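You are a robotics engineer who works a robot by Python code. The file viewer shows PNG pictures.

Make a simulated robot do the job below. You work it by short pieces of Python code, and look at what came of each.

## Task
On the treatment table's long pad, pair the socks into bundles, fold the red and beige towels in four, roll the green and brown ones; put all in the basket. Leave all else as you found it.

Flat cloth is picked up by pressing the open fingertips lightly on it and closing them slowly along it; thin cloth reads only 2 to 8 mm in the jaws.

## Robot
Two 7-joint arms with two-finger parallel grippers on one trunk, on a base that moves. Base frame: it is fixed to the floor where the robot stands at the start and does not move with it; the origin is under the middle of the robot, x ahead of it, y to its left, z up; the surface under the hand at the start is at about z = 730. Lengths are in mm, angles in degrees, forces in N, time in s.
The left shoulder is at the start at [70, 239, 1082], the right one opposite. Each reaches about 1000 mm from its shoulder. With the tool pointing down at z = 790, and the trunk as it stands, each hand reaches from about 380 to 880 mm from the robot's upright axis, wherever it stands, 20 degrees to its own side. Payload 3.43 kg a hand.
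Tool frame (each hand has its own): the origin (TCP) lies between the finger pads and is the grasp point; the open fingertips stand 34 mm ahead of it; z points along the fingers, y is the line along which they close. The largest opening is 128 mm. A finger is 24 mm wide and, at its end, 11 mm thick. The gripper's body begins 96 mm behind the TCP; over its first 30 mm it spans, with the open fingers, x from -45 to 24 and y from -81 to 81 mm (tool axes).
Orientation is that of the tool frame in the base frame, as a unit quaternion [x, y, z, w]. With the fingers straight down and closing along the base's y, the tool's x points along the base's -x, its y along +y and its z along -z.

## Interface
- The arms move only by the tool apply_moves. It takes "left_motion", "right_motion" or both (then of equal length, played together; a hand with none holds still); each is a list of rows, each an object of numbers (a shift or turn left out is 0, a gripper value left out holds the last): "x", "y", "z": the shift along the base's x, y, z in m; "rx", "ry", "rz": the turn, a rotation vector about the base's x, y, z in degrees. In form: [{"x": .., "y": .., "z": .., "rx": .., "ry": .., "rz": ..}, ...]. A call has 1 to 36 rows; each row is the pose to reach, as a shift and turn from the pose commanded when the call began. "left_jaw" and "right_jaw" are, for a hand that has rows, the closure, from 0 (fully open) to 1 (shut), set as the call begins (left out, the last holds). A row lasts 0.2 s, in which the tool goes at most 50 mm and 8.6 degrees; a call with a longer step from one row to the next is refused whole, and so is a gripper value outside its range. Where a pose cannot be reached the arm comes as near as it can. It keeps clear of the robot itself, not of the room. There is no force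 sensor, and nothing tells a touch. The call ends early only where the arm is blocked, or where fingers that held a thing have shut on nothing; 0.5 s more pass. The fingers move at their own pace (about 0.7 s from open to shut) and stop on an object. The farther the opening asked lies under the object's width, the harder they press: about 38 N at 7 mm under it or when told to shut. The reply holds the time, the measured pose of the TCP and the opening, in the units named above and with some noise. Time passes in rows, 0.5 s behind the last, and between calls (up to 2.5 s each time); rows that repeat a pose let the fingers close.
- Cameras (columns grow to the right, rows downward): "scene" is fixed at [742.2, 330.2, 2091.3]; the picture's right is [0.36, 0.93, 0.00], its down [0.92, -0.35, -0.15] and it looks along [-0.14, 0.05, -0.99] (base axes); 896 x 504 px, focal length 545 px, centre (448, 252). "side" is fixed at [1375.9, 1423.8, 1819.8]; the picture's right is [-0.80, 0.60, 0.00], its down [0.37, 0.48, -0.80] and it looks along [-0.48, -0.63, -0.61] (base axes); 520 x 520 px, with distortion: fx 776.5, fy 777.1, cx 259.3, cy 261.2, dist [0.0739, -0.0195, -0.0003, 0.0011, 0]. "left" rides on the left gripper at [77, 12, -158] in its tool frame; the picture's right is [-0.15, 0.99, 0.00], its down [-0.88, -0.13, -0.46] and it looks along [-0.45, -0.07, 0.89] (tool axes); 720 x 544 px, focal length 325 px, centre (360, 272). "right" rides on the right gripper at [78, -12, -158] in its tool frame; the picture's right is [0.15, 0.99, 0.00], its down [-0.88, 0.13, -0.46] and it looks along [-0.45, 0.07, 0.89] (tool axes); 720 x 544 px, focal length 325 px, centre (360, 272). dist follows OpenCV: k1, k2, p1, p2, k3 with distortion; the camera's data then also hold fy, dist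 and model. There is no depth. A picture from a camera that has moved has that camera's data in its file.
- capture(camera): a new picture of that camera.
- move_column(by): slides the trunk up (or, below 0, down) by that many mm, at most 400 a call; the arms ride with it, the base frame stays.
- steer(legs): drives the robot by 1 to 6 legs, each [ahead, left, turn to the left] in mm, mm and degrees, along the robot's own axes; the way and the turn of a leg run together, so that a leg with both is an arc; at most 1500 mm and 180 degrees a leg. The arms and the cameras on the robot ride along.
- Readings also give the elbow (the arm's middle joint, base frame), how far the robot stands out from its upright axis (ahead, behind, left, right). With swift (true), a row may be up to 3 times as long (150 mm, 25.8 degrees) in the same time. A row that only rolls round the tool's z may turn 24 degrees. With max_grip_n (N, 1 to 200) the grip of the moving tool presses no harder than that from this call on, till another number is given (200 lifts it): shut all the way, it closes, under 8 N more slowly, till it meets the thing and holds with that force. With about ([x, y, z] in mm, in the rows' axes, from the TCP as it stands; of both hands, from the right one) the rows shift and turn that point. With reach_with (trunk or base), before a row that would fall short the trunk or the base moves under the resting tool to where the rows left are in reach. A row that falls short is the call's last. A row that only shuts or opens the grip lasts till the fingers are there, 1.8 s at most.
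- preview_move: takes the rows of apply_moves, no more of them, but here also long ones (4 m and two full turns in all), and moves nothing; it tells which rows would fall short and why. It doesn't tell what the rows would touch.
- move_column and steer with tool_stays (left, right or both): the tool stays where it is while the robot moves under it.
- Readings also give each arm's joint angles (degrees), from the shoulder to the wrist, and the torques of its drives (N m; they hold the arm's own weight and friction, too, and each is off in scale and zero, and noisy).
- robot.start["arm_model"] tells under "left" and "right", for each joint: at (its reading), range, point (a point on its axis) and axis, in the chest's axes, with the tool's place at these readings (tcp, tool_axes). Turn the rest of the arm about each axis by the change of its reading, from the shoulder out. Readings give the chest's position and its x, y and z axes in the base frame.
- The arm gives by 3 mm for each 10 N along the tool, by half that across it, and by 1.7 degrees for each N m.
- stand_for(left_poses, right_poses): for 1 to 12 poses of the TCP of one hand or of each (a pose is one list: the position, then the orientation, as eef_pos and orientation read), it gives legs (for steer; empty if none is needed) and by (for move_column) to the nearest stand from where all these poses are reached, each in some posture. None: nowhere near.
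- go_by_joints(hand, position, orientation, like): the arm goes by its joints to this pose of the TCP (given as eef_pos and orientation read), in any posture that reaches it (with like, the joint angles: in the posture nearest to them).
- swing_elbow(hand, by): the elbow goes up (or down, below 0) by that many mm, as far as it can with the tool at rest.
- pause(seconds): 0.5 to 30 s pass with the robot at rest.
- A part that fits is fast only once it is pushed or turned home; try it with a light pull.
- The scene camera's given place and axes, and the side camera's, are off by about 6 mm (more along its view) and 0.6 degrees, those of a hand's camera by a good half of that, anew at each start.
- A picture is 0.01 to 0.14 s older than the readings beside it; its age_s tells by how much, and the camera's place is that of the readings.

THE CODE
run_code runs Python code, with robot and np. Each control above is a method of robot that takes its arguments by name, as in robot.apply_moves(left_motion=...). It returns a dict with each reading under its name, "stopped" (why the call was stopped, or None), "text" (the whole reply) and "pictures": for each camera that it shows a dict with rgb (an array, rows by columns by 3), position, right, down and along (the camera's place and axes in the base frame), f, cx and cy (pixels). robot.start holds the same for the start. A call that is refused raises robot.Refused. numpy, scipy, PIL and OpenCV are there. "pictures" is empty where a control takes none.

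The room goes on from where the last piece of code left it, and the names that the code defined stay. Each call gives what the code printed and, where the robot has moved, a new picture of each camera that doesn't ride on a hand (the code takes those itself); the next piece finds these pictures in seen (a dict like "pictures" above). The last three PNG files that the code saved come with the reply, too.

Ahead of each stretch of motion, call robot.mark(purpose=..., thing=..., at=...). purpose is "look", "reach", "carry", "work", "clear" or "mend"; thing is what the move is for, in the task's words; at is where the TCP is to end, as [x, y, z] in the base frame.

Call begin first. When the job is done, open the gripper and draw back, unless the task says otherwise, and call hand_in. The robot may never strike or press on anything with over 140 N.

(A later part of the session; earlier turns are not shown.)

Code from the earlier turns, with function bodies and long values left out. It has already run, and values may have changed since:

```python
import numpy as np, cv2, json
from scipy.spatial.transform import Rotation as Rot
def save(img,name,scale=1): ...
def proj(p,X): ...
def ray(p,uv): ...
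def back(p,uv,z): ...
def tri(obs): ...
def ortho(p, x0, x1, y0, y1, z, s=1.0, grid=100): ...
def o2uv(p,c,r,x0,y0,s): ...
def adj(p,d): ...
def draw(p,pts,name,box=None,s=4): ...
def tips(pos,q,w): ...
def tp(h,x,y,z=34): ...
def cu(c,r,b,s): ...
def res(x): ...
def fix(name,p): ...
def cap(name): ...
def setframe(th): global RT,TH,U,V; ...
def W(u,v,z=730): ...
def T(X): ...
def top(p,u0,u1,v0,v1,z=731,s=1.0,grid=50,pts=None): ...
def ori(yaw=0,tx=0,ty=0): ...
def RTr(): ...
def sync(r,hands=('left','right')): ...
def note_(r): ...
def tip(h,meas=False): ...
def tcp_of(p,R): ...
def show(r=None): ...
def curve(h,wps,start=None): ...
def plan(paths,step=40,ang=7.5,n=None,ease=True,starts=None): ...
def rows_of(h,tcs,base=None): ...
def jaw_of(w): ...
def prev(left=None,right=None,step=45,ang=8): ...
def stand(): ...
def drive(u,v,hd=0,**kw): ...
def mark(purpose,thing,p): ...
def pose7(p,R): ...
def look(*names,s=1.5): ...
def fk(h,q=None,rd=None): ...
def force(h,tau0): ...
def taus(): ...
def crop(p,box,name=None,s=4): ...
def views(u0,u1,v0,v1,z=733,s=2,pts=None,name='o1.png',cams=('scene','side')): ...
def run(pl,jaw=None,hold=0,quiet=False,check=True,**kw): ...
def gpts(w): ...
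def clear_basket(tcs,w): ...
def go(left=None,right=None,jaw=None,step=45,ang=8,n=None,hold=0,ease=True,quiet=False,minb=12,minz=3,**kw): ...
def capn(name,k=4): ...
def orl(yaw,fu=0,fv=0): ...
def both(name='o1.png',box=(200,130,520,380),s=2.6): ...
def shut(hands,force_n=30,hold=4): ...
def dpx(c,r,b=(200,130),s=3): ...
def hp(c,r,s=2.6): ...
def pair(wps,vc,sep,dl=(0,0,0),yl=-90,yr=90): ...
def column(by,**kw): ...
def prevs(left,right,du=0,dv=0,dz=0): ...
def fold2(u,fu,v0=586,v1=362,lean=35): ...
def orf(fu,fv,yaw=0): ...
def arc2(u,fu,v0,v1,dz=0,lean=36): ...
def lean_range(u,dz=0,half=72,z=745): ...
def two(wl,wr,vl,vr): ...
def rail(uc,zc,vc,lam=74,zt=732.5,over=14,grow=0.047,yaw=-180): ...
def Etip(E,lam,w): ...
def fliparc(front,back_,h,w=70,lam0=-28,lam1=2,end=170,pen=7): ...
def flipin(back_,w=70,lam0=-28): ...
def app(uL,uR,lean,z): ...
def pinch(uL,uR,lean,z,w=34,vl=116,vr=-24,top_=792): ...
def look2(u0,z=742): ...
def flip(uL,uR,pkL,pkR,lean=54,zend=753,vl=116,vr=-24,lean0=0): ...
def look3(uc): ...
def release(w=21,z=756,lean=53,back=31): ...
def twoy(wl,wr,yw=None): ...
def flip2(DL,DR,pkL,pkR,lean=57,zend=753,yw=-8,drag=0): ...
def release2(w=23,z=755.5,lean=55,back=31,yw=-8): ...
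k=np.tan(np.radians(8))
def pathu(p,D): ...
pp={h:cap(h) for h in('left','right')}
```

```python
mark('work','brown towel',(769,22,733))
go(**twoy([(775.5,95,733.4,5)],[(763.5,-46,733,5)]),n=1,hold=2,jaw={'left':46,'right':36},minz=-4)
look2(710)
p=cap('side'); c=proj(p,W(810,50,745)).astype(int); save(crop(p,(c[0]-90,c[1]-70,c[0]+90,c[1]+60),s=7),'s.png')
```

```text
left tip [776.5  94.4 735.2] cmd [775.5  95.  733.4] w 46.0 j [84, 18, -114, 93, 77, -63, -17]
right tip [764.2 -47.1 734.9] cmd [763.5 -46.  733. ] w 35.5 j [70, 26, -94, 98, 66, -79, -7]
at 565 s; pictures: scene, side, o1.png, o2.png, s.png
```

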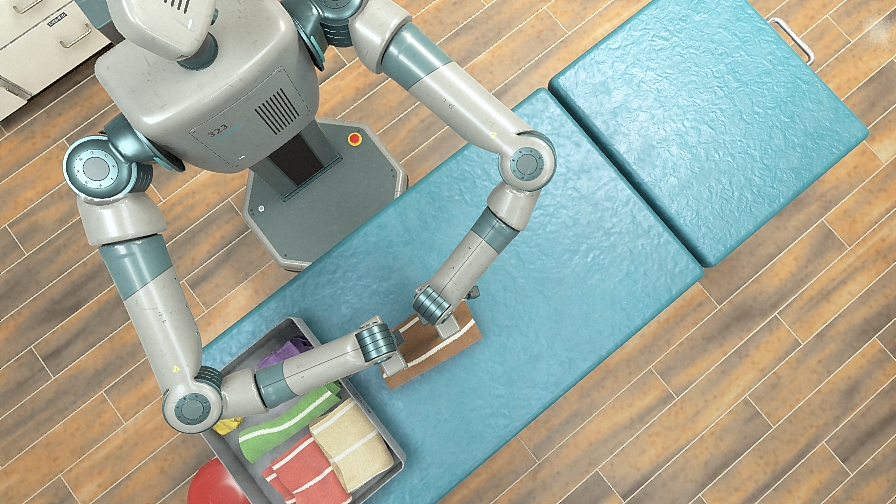

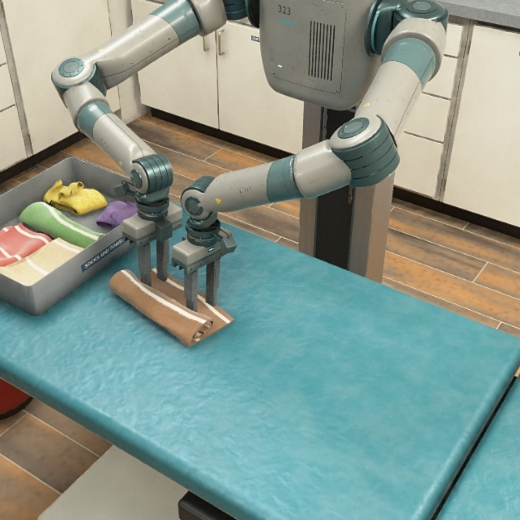

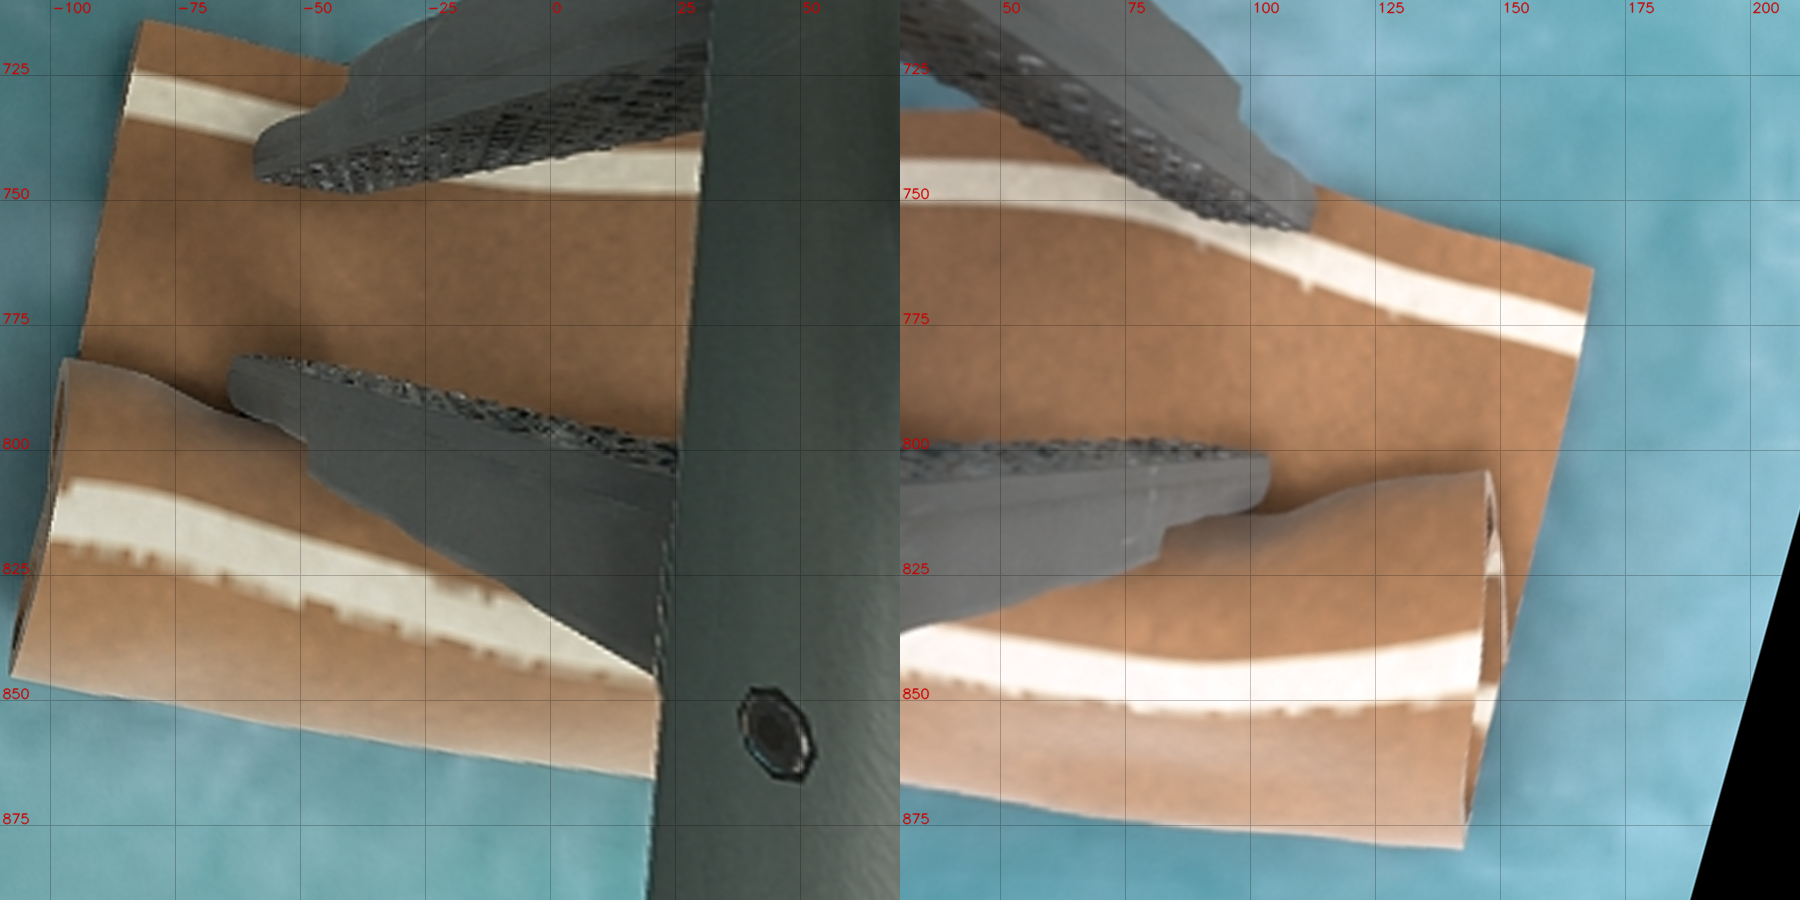

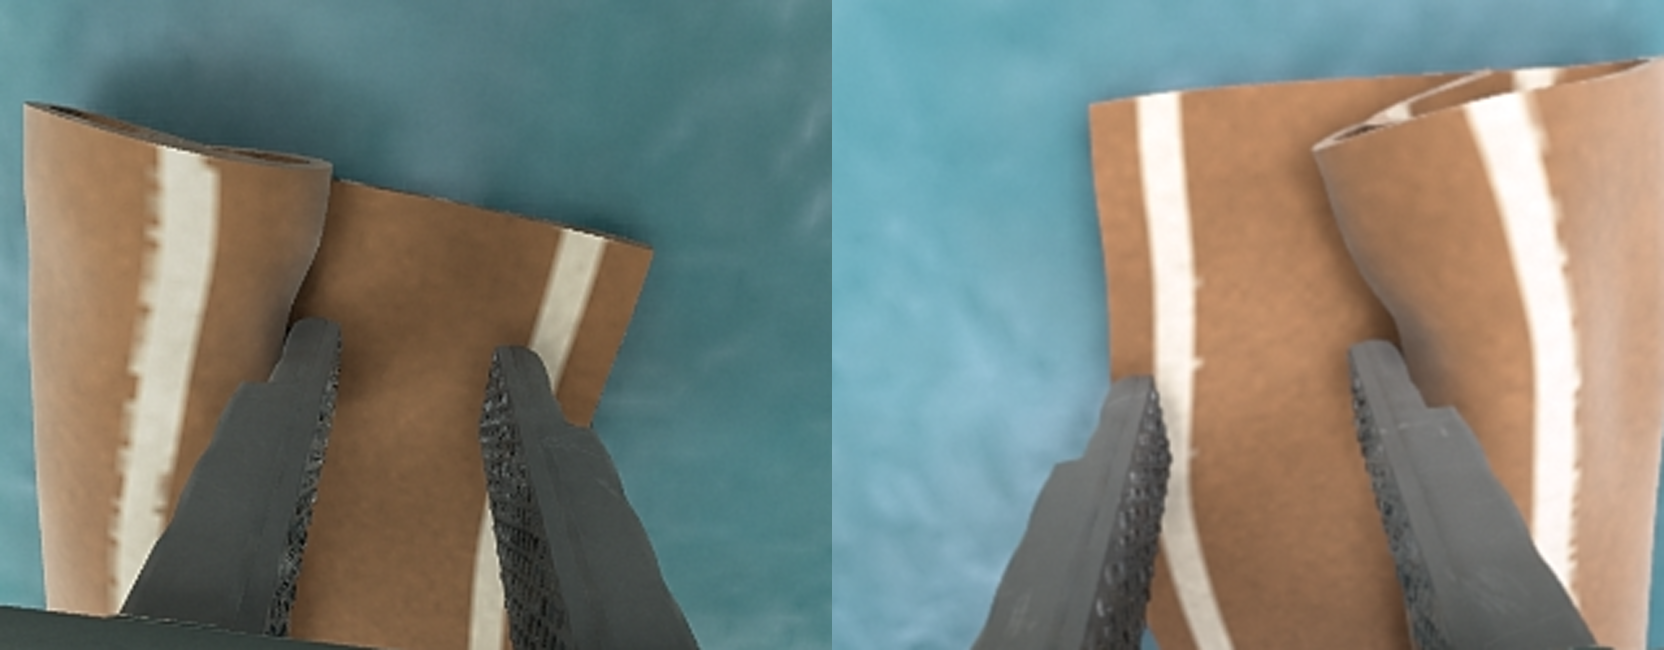

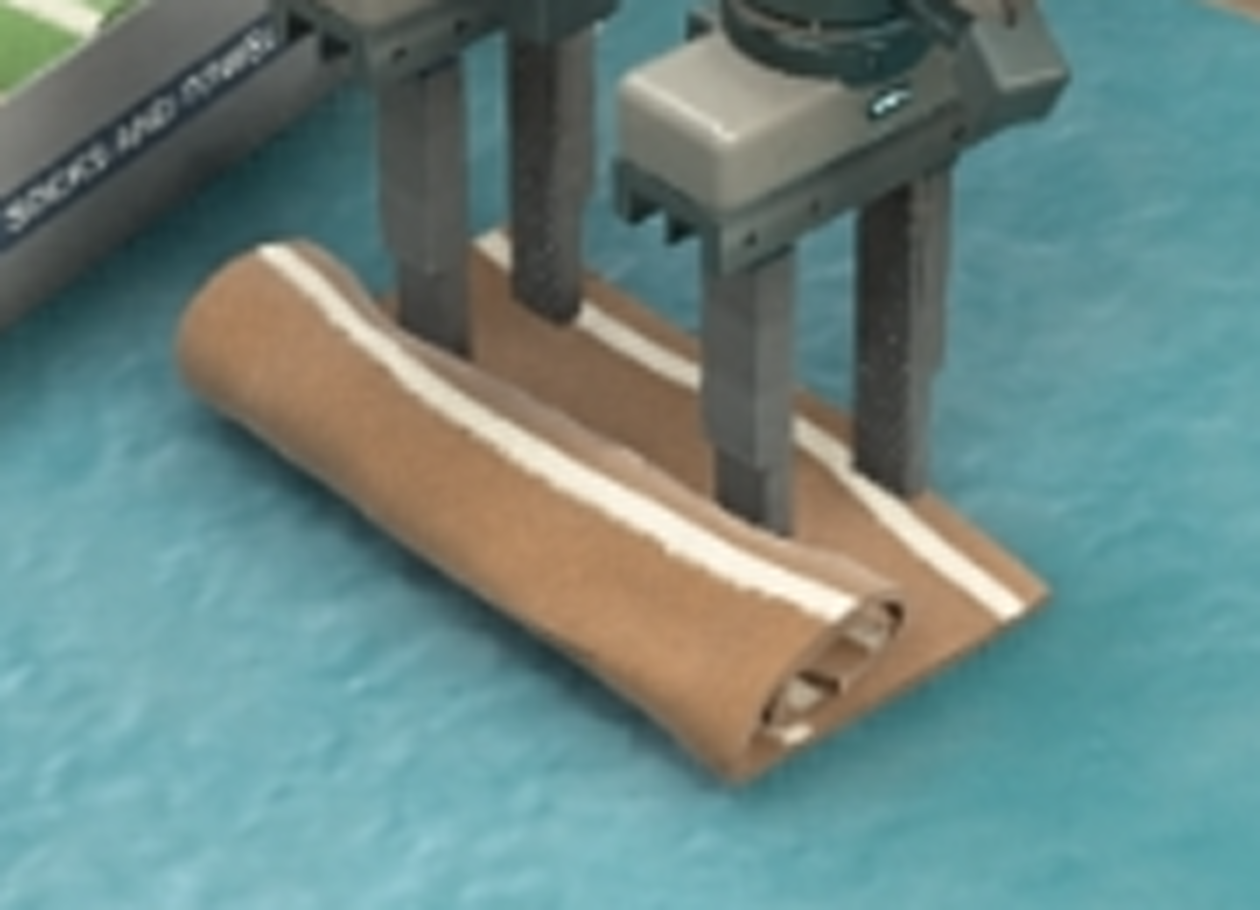

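```python
mark('reach','brown towel',(855,15,785))
go(**twoy([(772,95.5,742,5),(770,96,766,3),(790,94,795,-4),(835,88,800,-16),(866,85,786,-23)],[(760,-45.5,742,5),(758,-45,766,3),(775,-47,795,-4),(815,-52,800,-16),(845,-55,786,-23)]),step=25,jaw={'left':41,'right':39},minz=-3)
pp={h:cap(h) for h in('left','right')}
save(np.hstack([top(pp['right'],700,880,-130,50,746,5,25),top(pp['left'],720,900,20,200,746,5,25)]),'o1.png')
save(np.hstack([crop(pp[h],(200,90,520,340),s=2.6) for h in('right','left')]),'o2.png')
p=cap('side'); c=proj(p,W(810,50,745)).astype(int); save(crop(p,(c[0]-90,c[1]-70,c[0]+90,c[1]+60),s=7),'s.png')
```

```text
Traceback (most recent call last):
  File "code186", line 2, in <module>
    go(**twoy([(772,95.5,742,5),(770,96,766,3),(790,94,795,-4),(835,88,800,-16),(866,85,786,-23)],[(760,-45.5,742,5),(758,-45,766,3),(775,-47,795,-4),(815,-52,800,-16),(845,-55,786,-23)]),step=25,jaw={'left':41,'right':39},minz=-3)
    ~~^^^^^^^^^^^^^^^^^^^^^^^^^^^^^^^^^^^^^^^^^^^^^^^^^^^^^^^^^^^^^^^^^^^^^^^^^^^^^^^^^^^^^^^^^^^^^^^^^^^^^^^^^^^^^^^^^^^^^^^^^^^^^^^^^^^^^^^^^^^^^^^^^^^^^^^^^^^^^^^^^^^^^^^^^^^^^^^^^^^^^^^^^^^^^^^^^^^^^^^^^^^^^^^^^^^^^^^^^^^^^^^^^
  File "code29", line 37, in go
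    return run(pl,jaw,hold,quiet,**kw)
  File "code17", line 10, in run
    if 'every row is in reach' not in t: raise RuntimeError('not moved: %d rows; '%n+t)
                                         ^^^^^^^^^^^^^^^^^^^^^^^^^^^^^^^^^^^^^^^^^^^^^^
RuntimeError: not moved: 8 rows; left hand would fall short: row 8 (row 8: the arm is stretched; short by 6.0 mm and 1.0 degrees; the last pose is in reach with the trunk moved by -50.0 mm; with reach_with the robot looks for a place from which the rows are in reach)
at 565 s; pictures: scene, side
```

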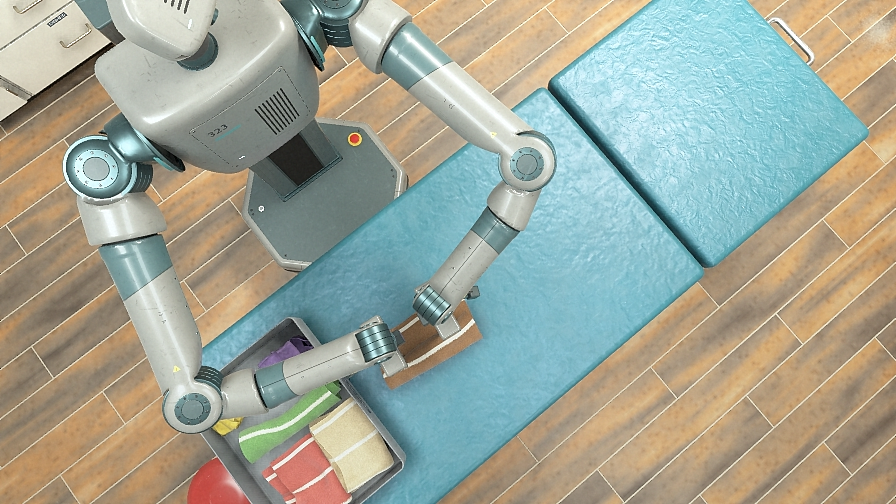

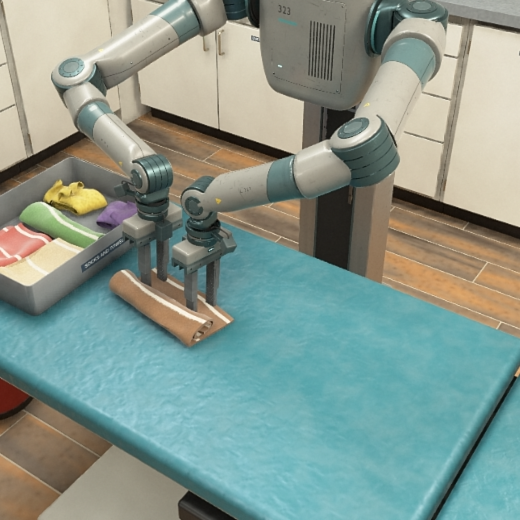

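```python
print(prev(**twoy([(822,95,786,-23),(812,95,740,-23)],[(822,-46,786,-23),(812,-46,740,-23)],0)))
mark('work','brown towel',(733,25,733))
Z=lambda y:Rot.from_euler('z',y,degrees=True)
go(left=[((752.5,95.6,733.4),Z(-4)*orl(-90,5)),((729.8,96,733.4),Z(0)*orl(-90,5))],right=[((750.5,-45.9,733),Z(-4)*orl(90,5)),((737.5,-45.3,733),Z(0)*orl(90,5))],step=10,minz=-4)
look2(680)
p=cap('side'); c=proj(p,W(770,50,745)).astype(int); save(crop(p,(c[0]-90,c[1]-70,c[0]+90,c[1]+60),s=7),'s.png')
```

```text
7 rows; every row is in reach
None
left tip [731.6  95.2 735.5] cmd [729.8  96.  733.4] w 46.0 j [84, 19, -115, 102, 72, -64, -1]
right tip [738.9 -46.3 735. ] cmd [737.5 -45.3 733. ] w 35.5 j [71, 27, -97, 103, 65, -78, -10]
at 567 s; pictures: scene, side, o1.png, o2.png, s.png
```

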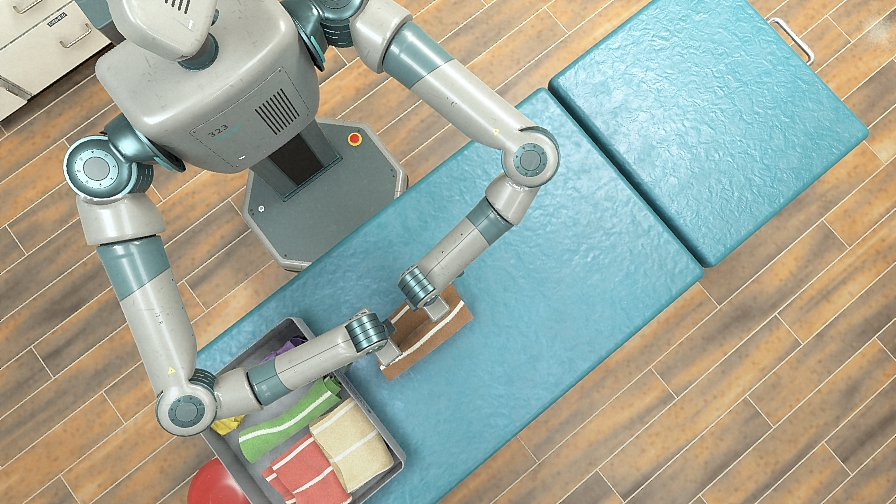

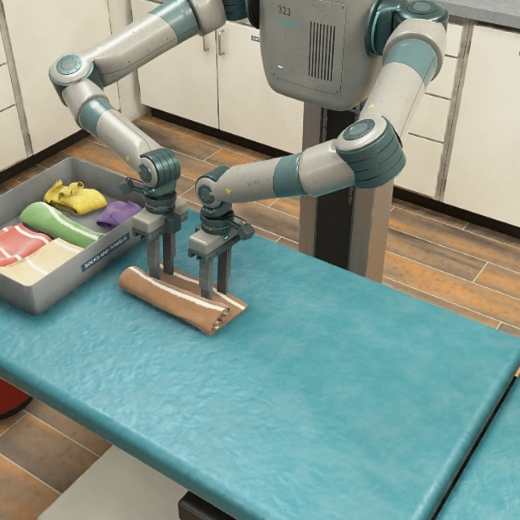

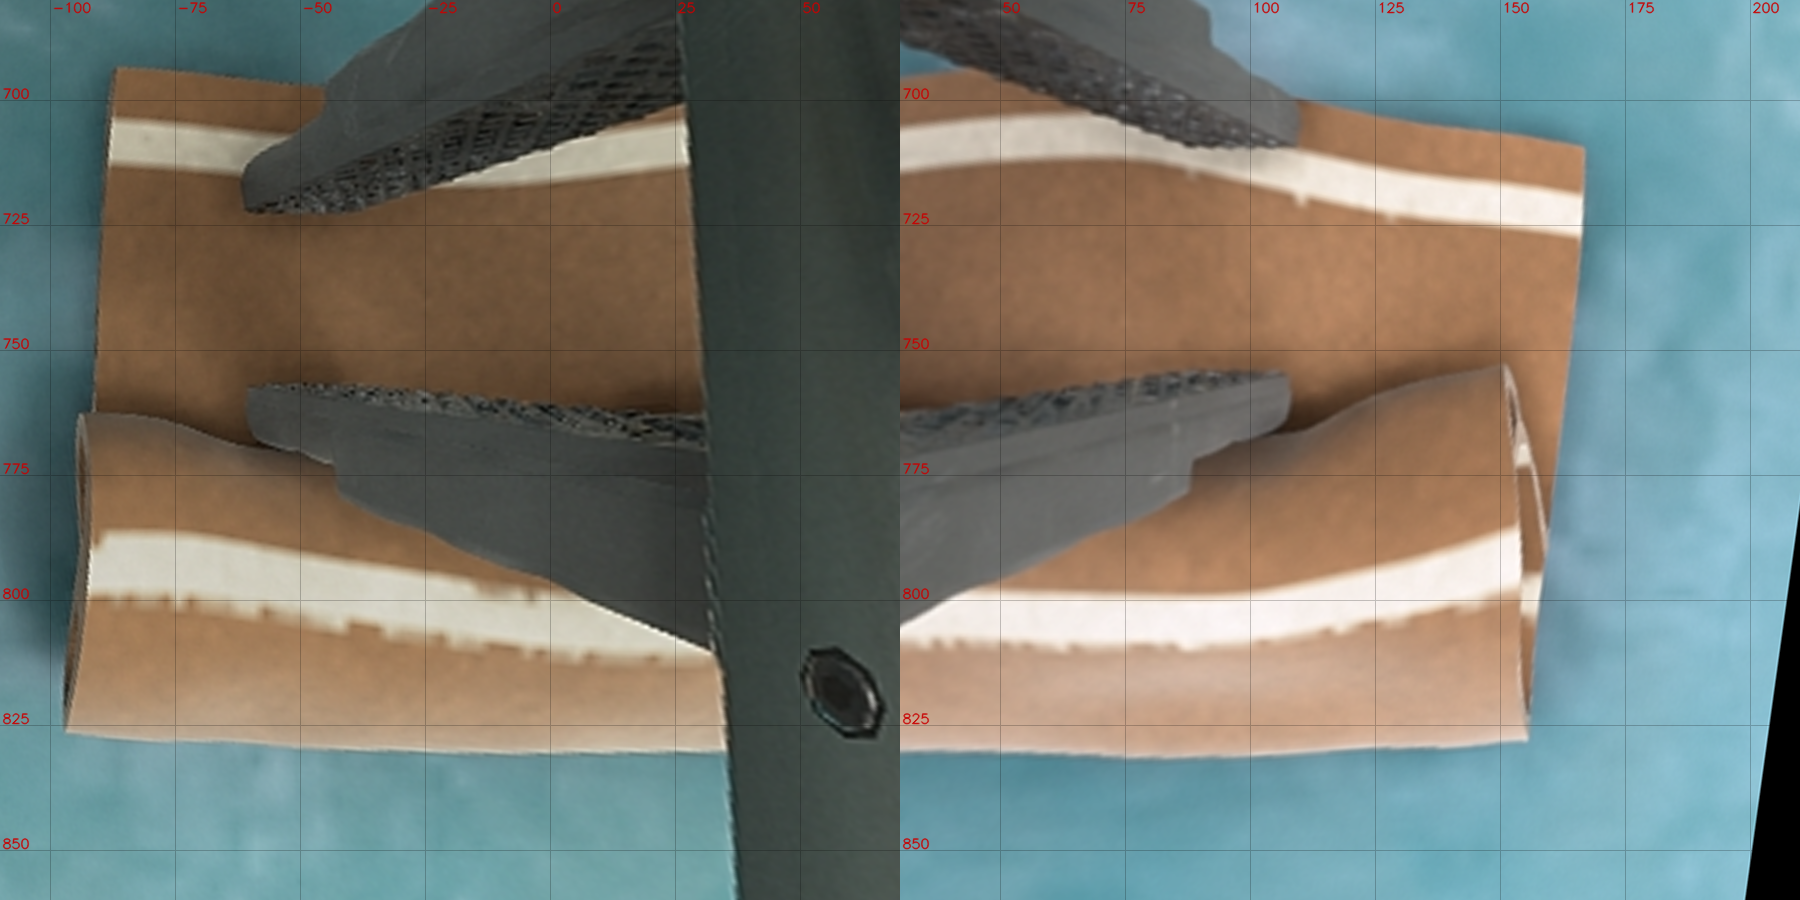

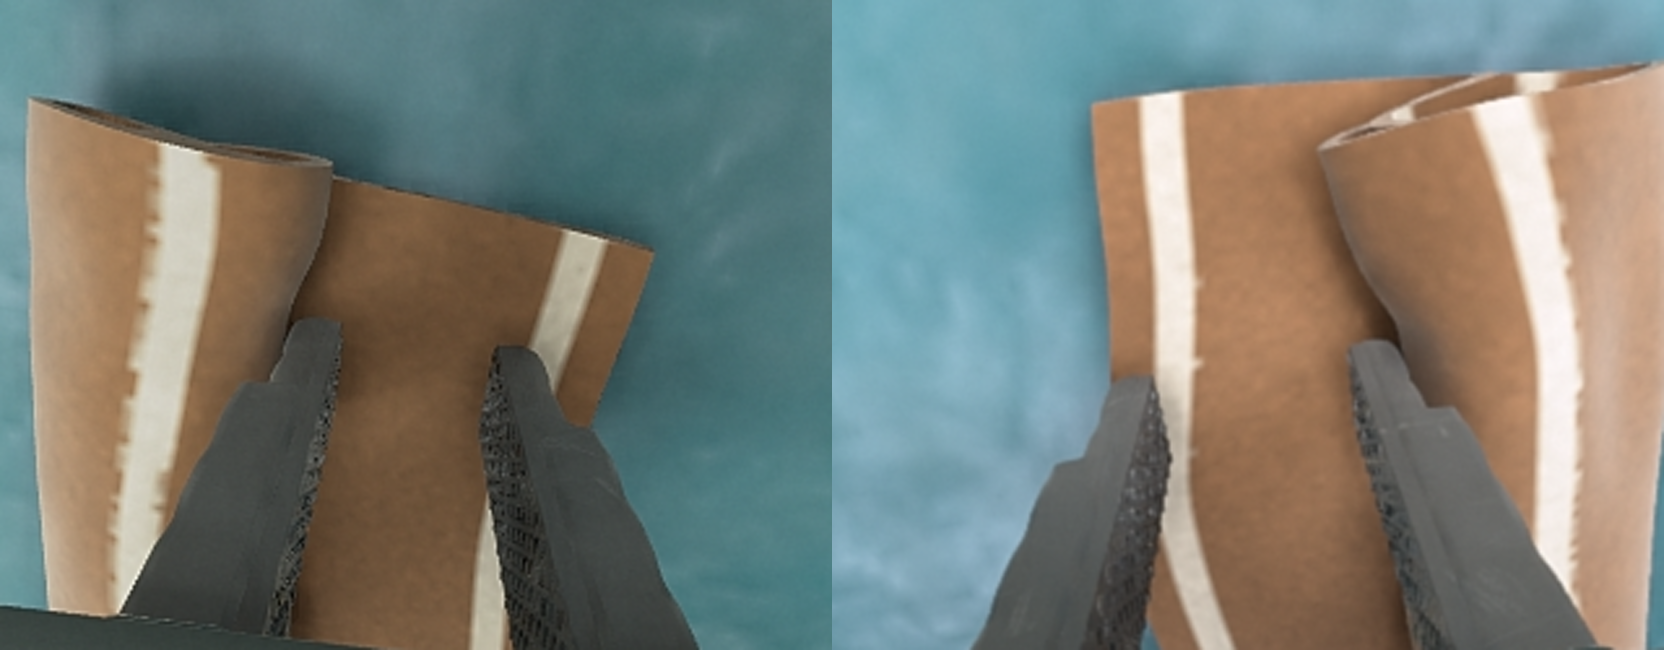

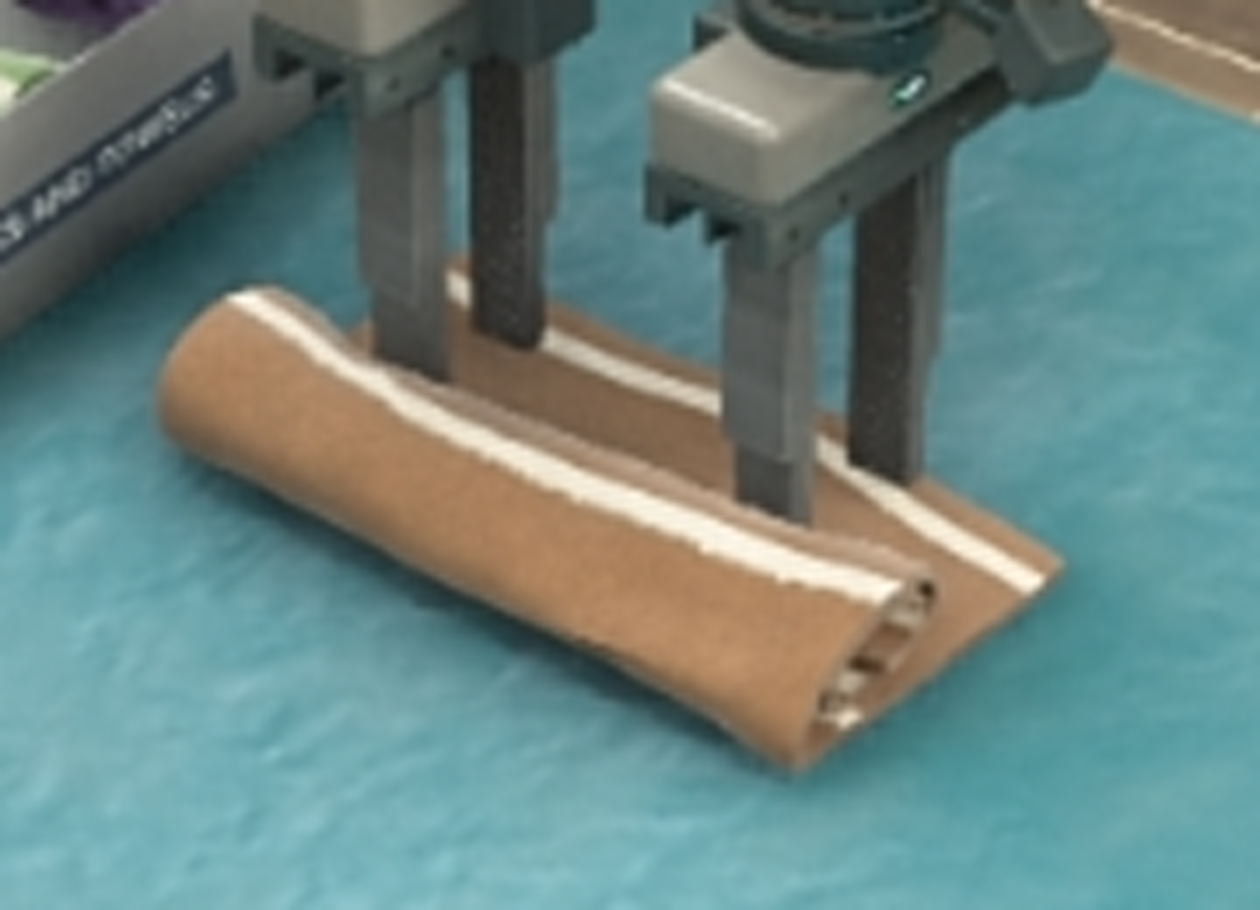

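```python
YW=0
mark('reach','brown towel',(820,31,790))
go(**twoy([(726.5,96,742,5),(725,96,768,3),(745,98,798,-4),(790,101,803,-16),(820,103,792,-23)],[(734,-45.3,742,5),(732,-45,768,3),(750,-43,798,-4),(792,-41,803,-16),(820,-40,792,-23)],0),step=25,jaw={'left':41,'right':39},minz=-3)
pp={h:cap(h) for h in('left','right')}
save(np.hstack([top(pp['right'],680,860,-130,50,746,5,25),top(pp['left'],680,860,20,200,746,5,25)]),'o1.png')
save(np.hstack([crop(pp[h],(200,90,520,340),s=2.6) for h in('right','left')]),'o2.png')
p=cap('side'); c=proj(p,W(770,50,745)).astype(int); save(crop(p,(c[0]-90,c[1]-70,c[0]+90,c[1]+60),s=7),'s.png')
```

```text
left tip [821.  103.1 792.6] cmd [820. 103. 792.] w 41.0 j [82, 7, -105, 50, 110, -90, -48]
right tip [820.  -41.5 792.1] cmd [820. -40. 792.] w 39.4 j [76, 10, -90, 53, 96, -97, -48]
at 569 s; pictures: scene, side, o1.png, o2.png, s.png
```

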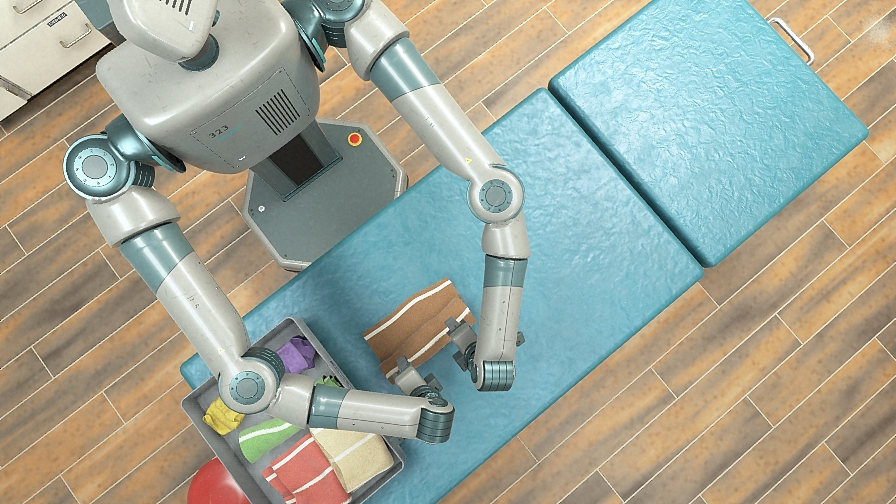

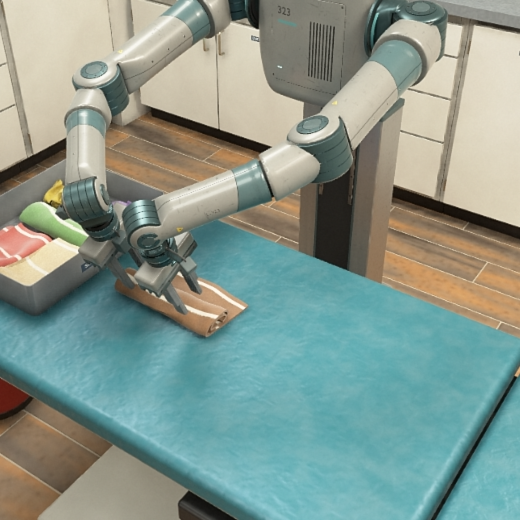

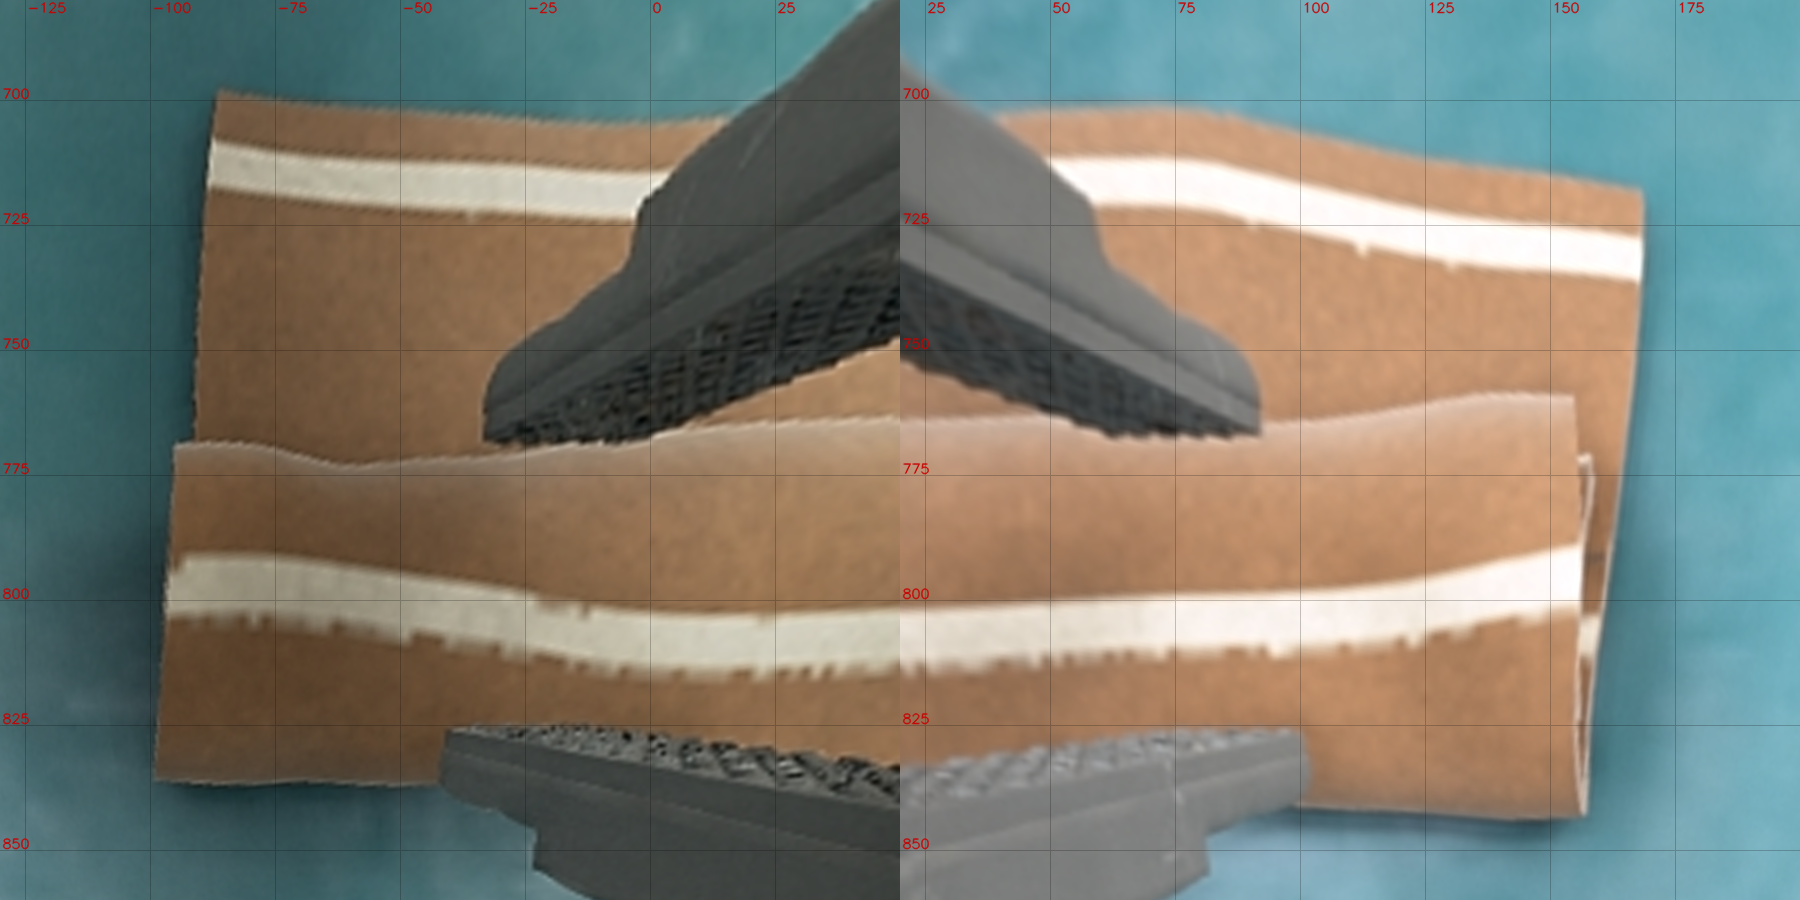

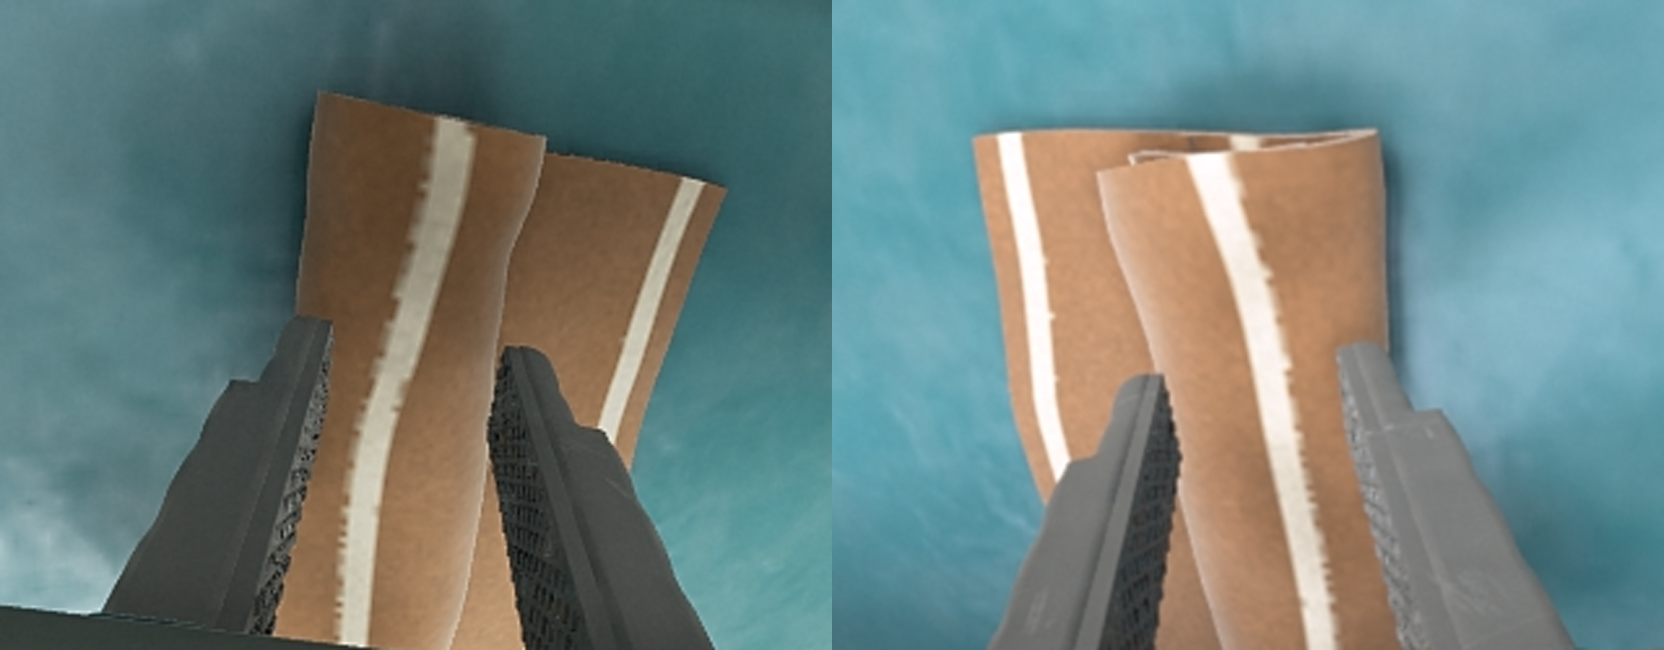

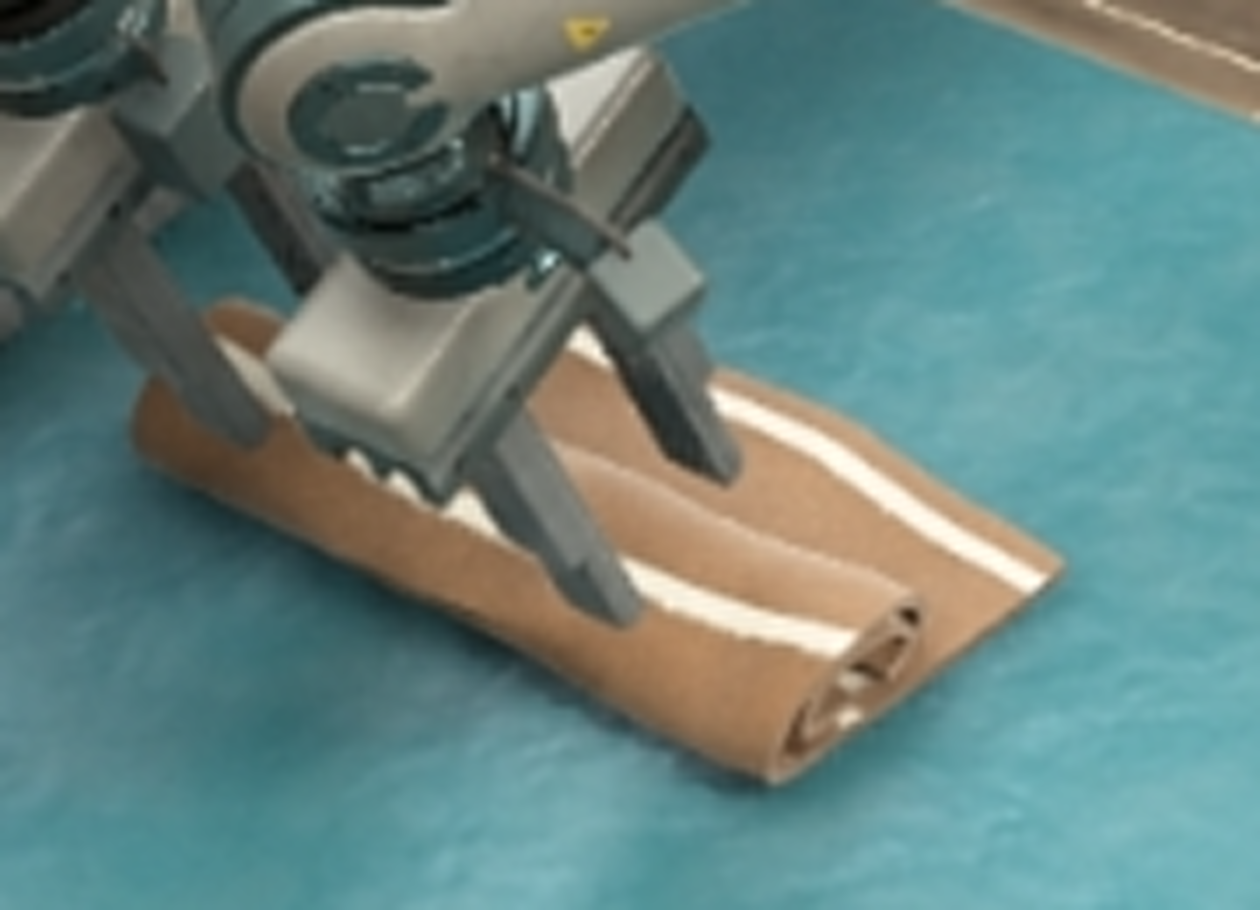

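```python
mark('reach','brown towel',(823,31,739.5))
go(**twoy([(834,103,774,-23),(831,103,755,-23),(825,103,739.8,-23)],[(830,-40,774,-23),(827,-40,755,-23),(821,-40,739.4,-23)],0),step=15,minz=-6)
save(np.hstack([crop(cap(h),(200,90,520,340),s=2.6) for h in('right','left')]),'o1.png')
shut(['left','right'],force_n=20)
save(np.hstack([crop(cap(h),(200,90,520,340),s=2.6) for h in('right','left')]),'o2.png')
p=cap('side'); c=proj(p,W(770,50,745)).astype(int); save(crop(p,(c[0]-90,c[1]-70,c[0]+90,c[1]+60),s=7),'s.png')
```

```text
left tip [827.1 102.8 741.5] cmd [825.  103.  739.8] w 41.0 j [78, 3, -107, 41, 109, -87, -54]
right tip [822.3 -40.6 741.4] cmd [821.  -40.  739.4] w 39.4 j [72, 8, -90, 46, 93, -94, -52]
left tip [826.5 103.1 740.3] cmd [825.  103.  739.8] w 4.7 j [78, 3, -107, 41, 109, -88, -54]
right tip [821.8 -39.5 742.7] cmd [821.  -40.  739.4] w 10.5 j [73, 8, -92, 46, 95, -94, -52]
at 575 s; pictures: scene, side, o1.png, o2.png, s.png
```

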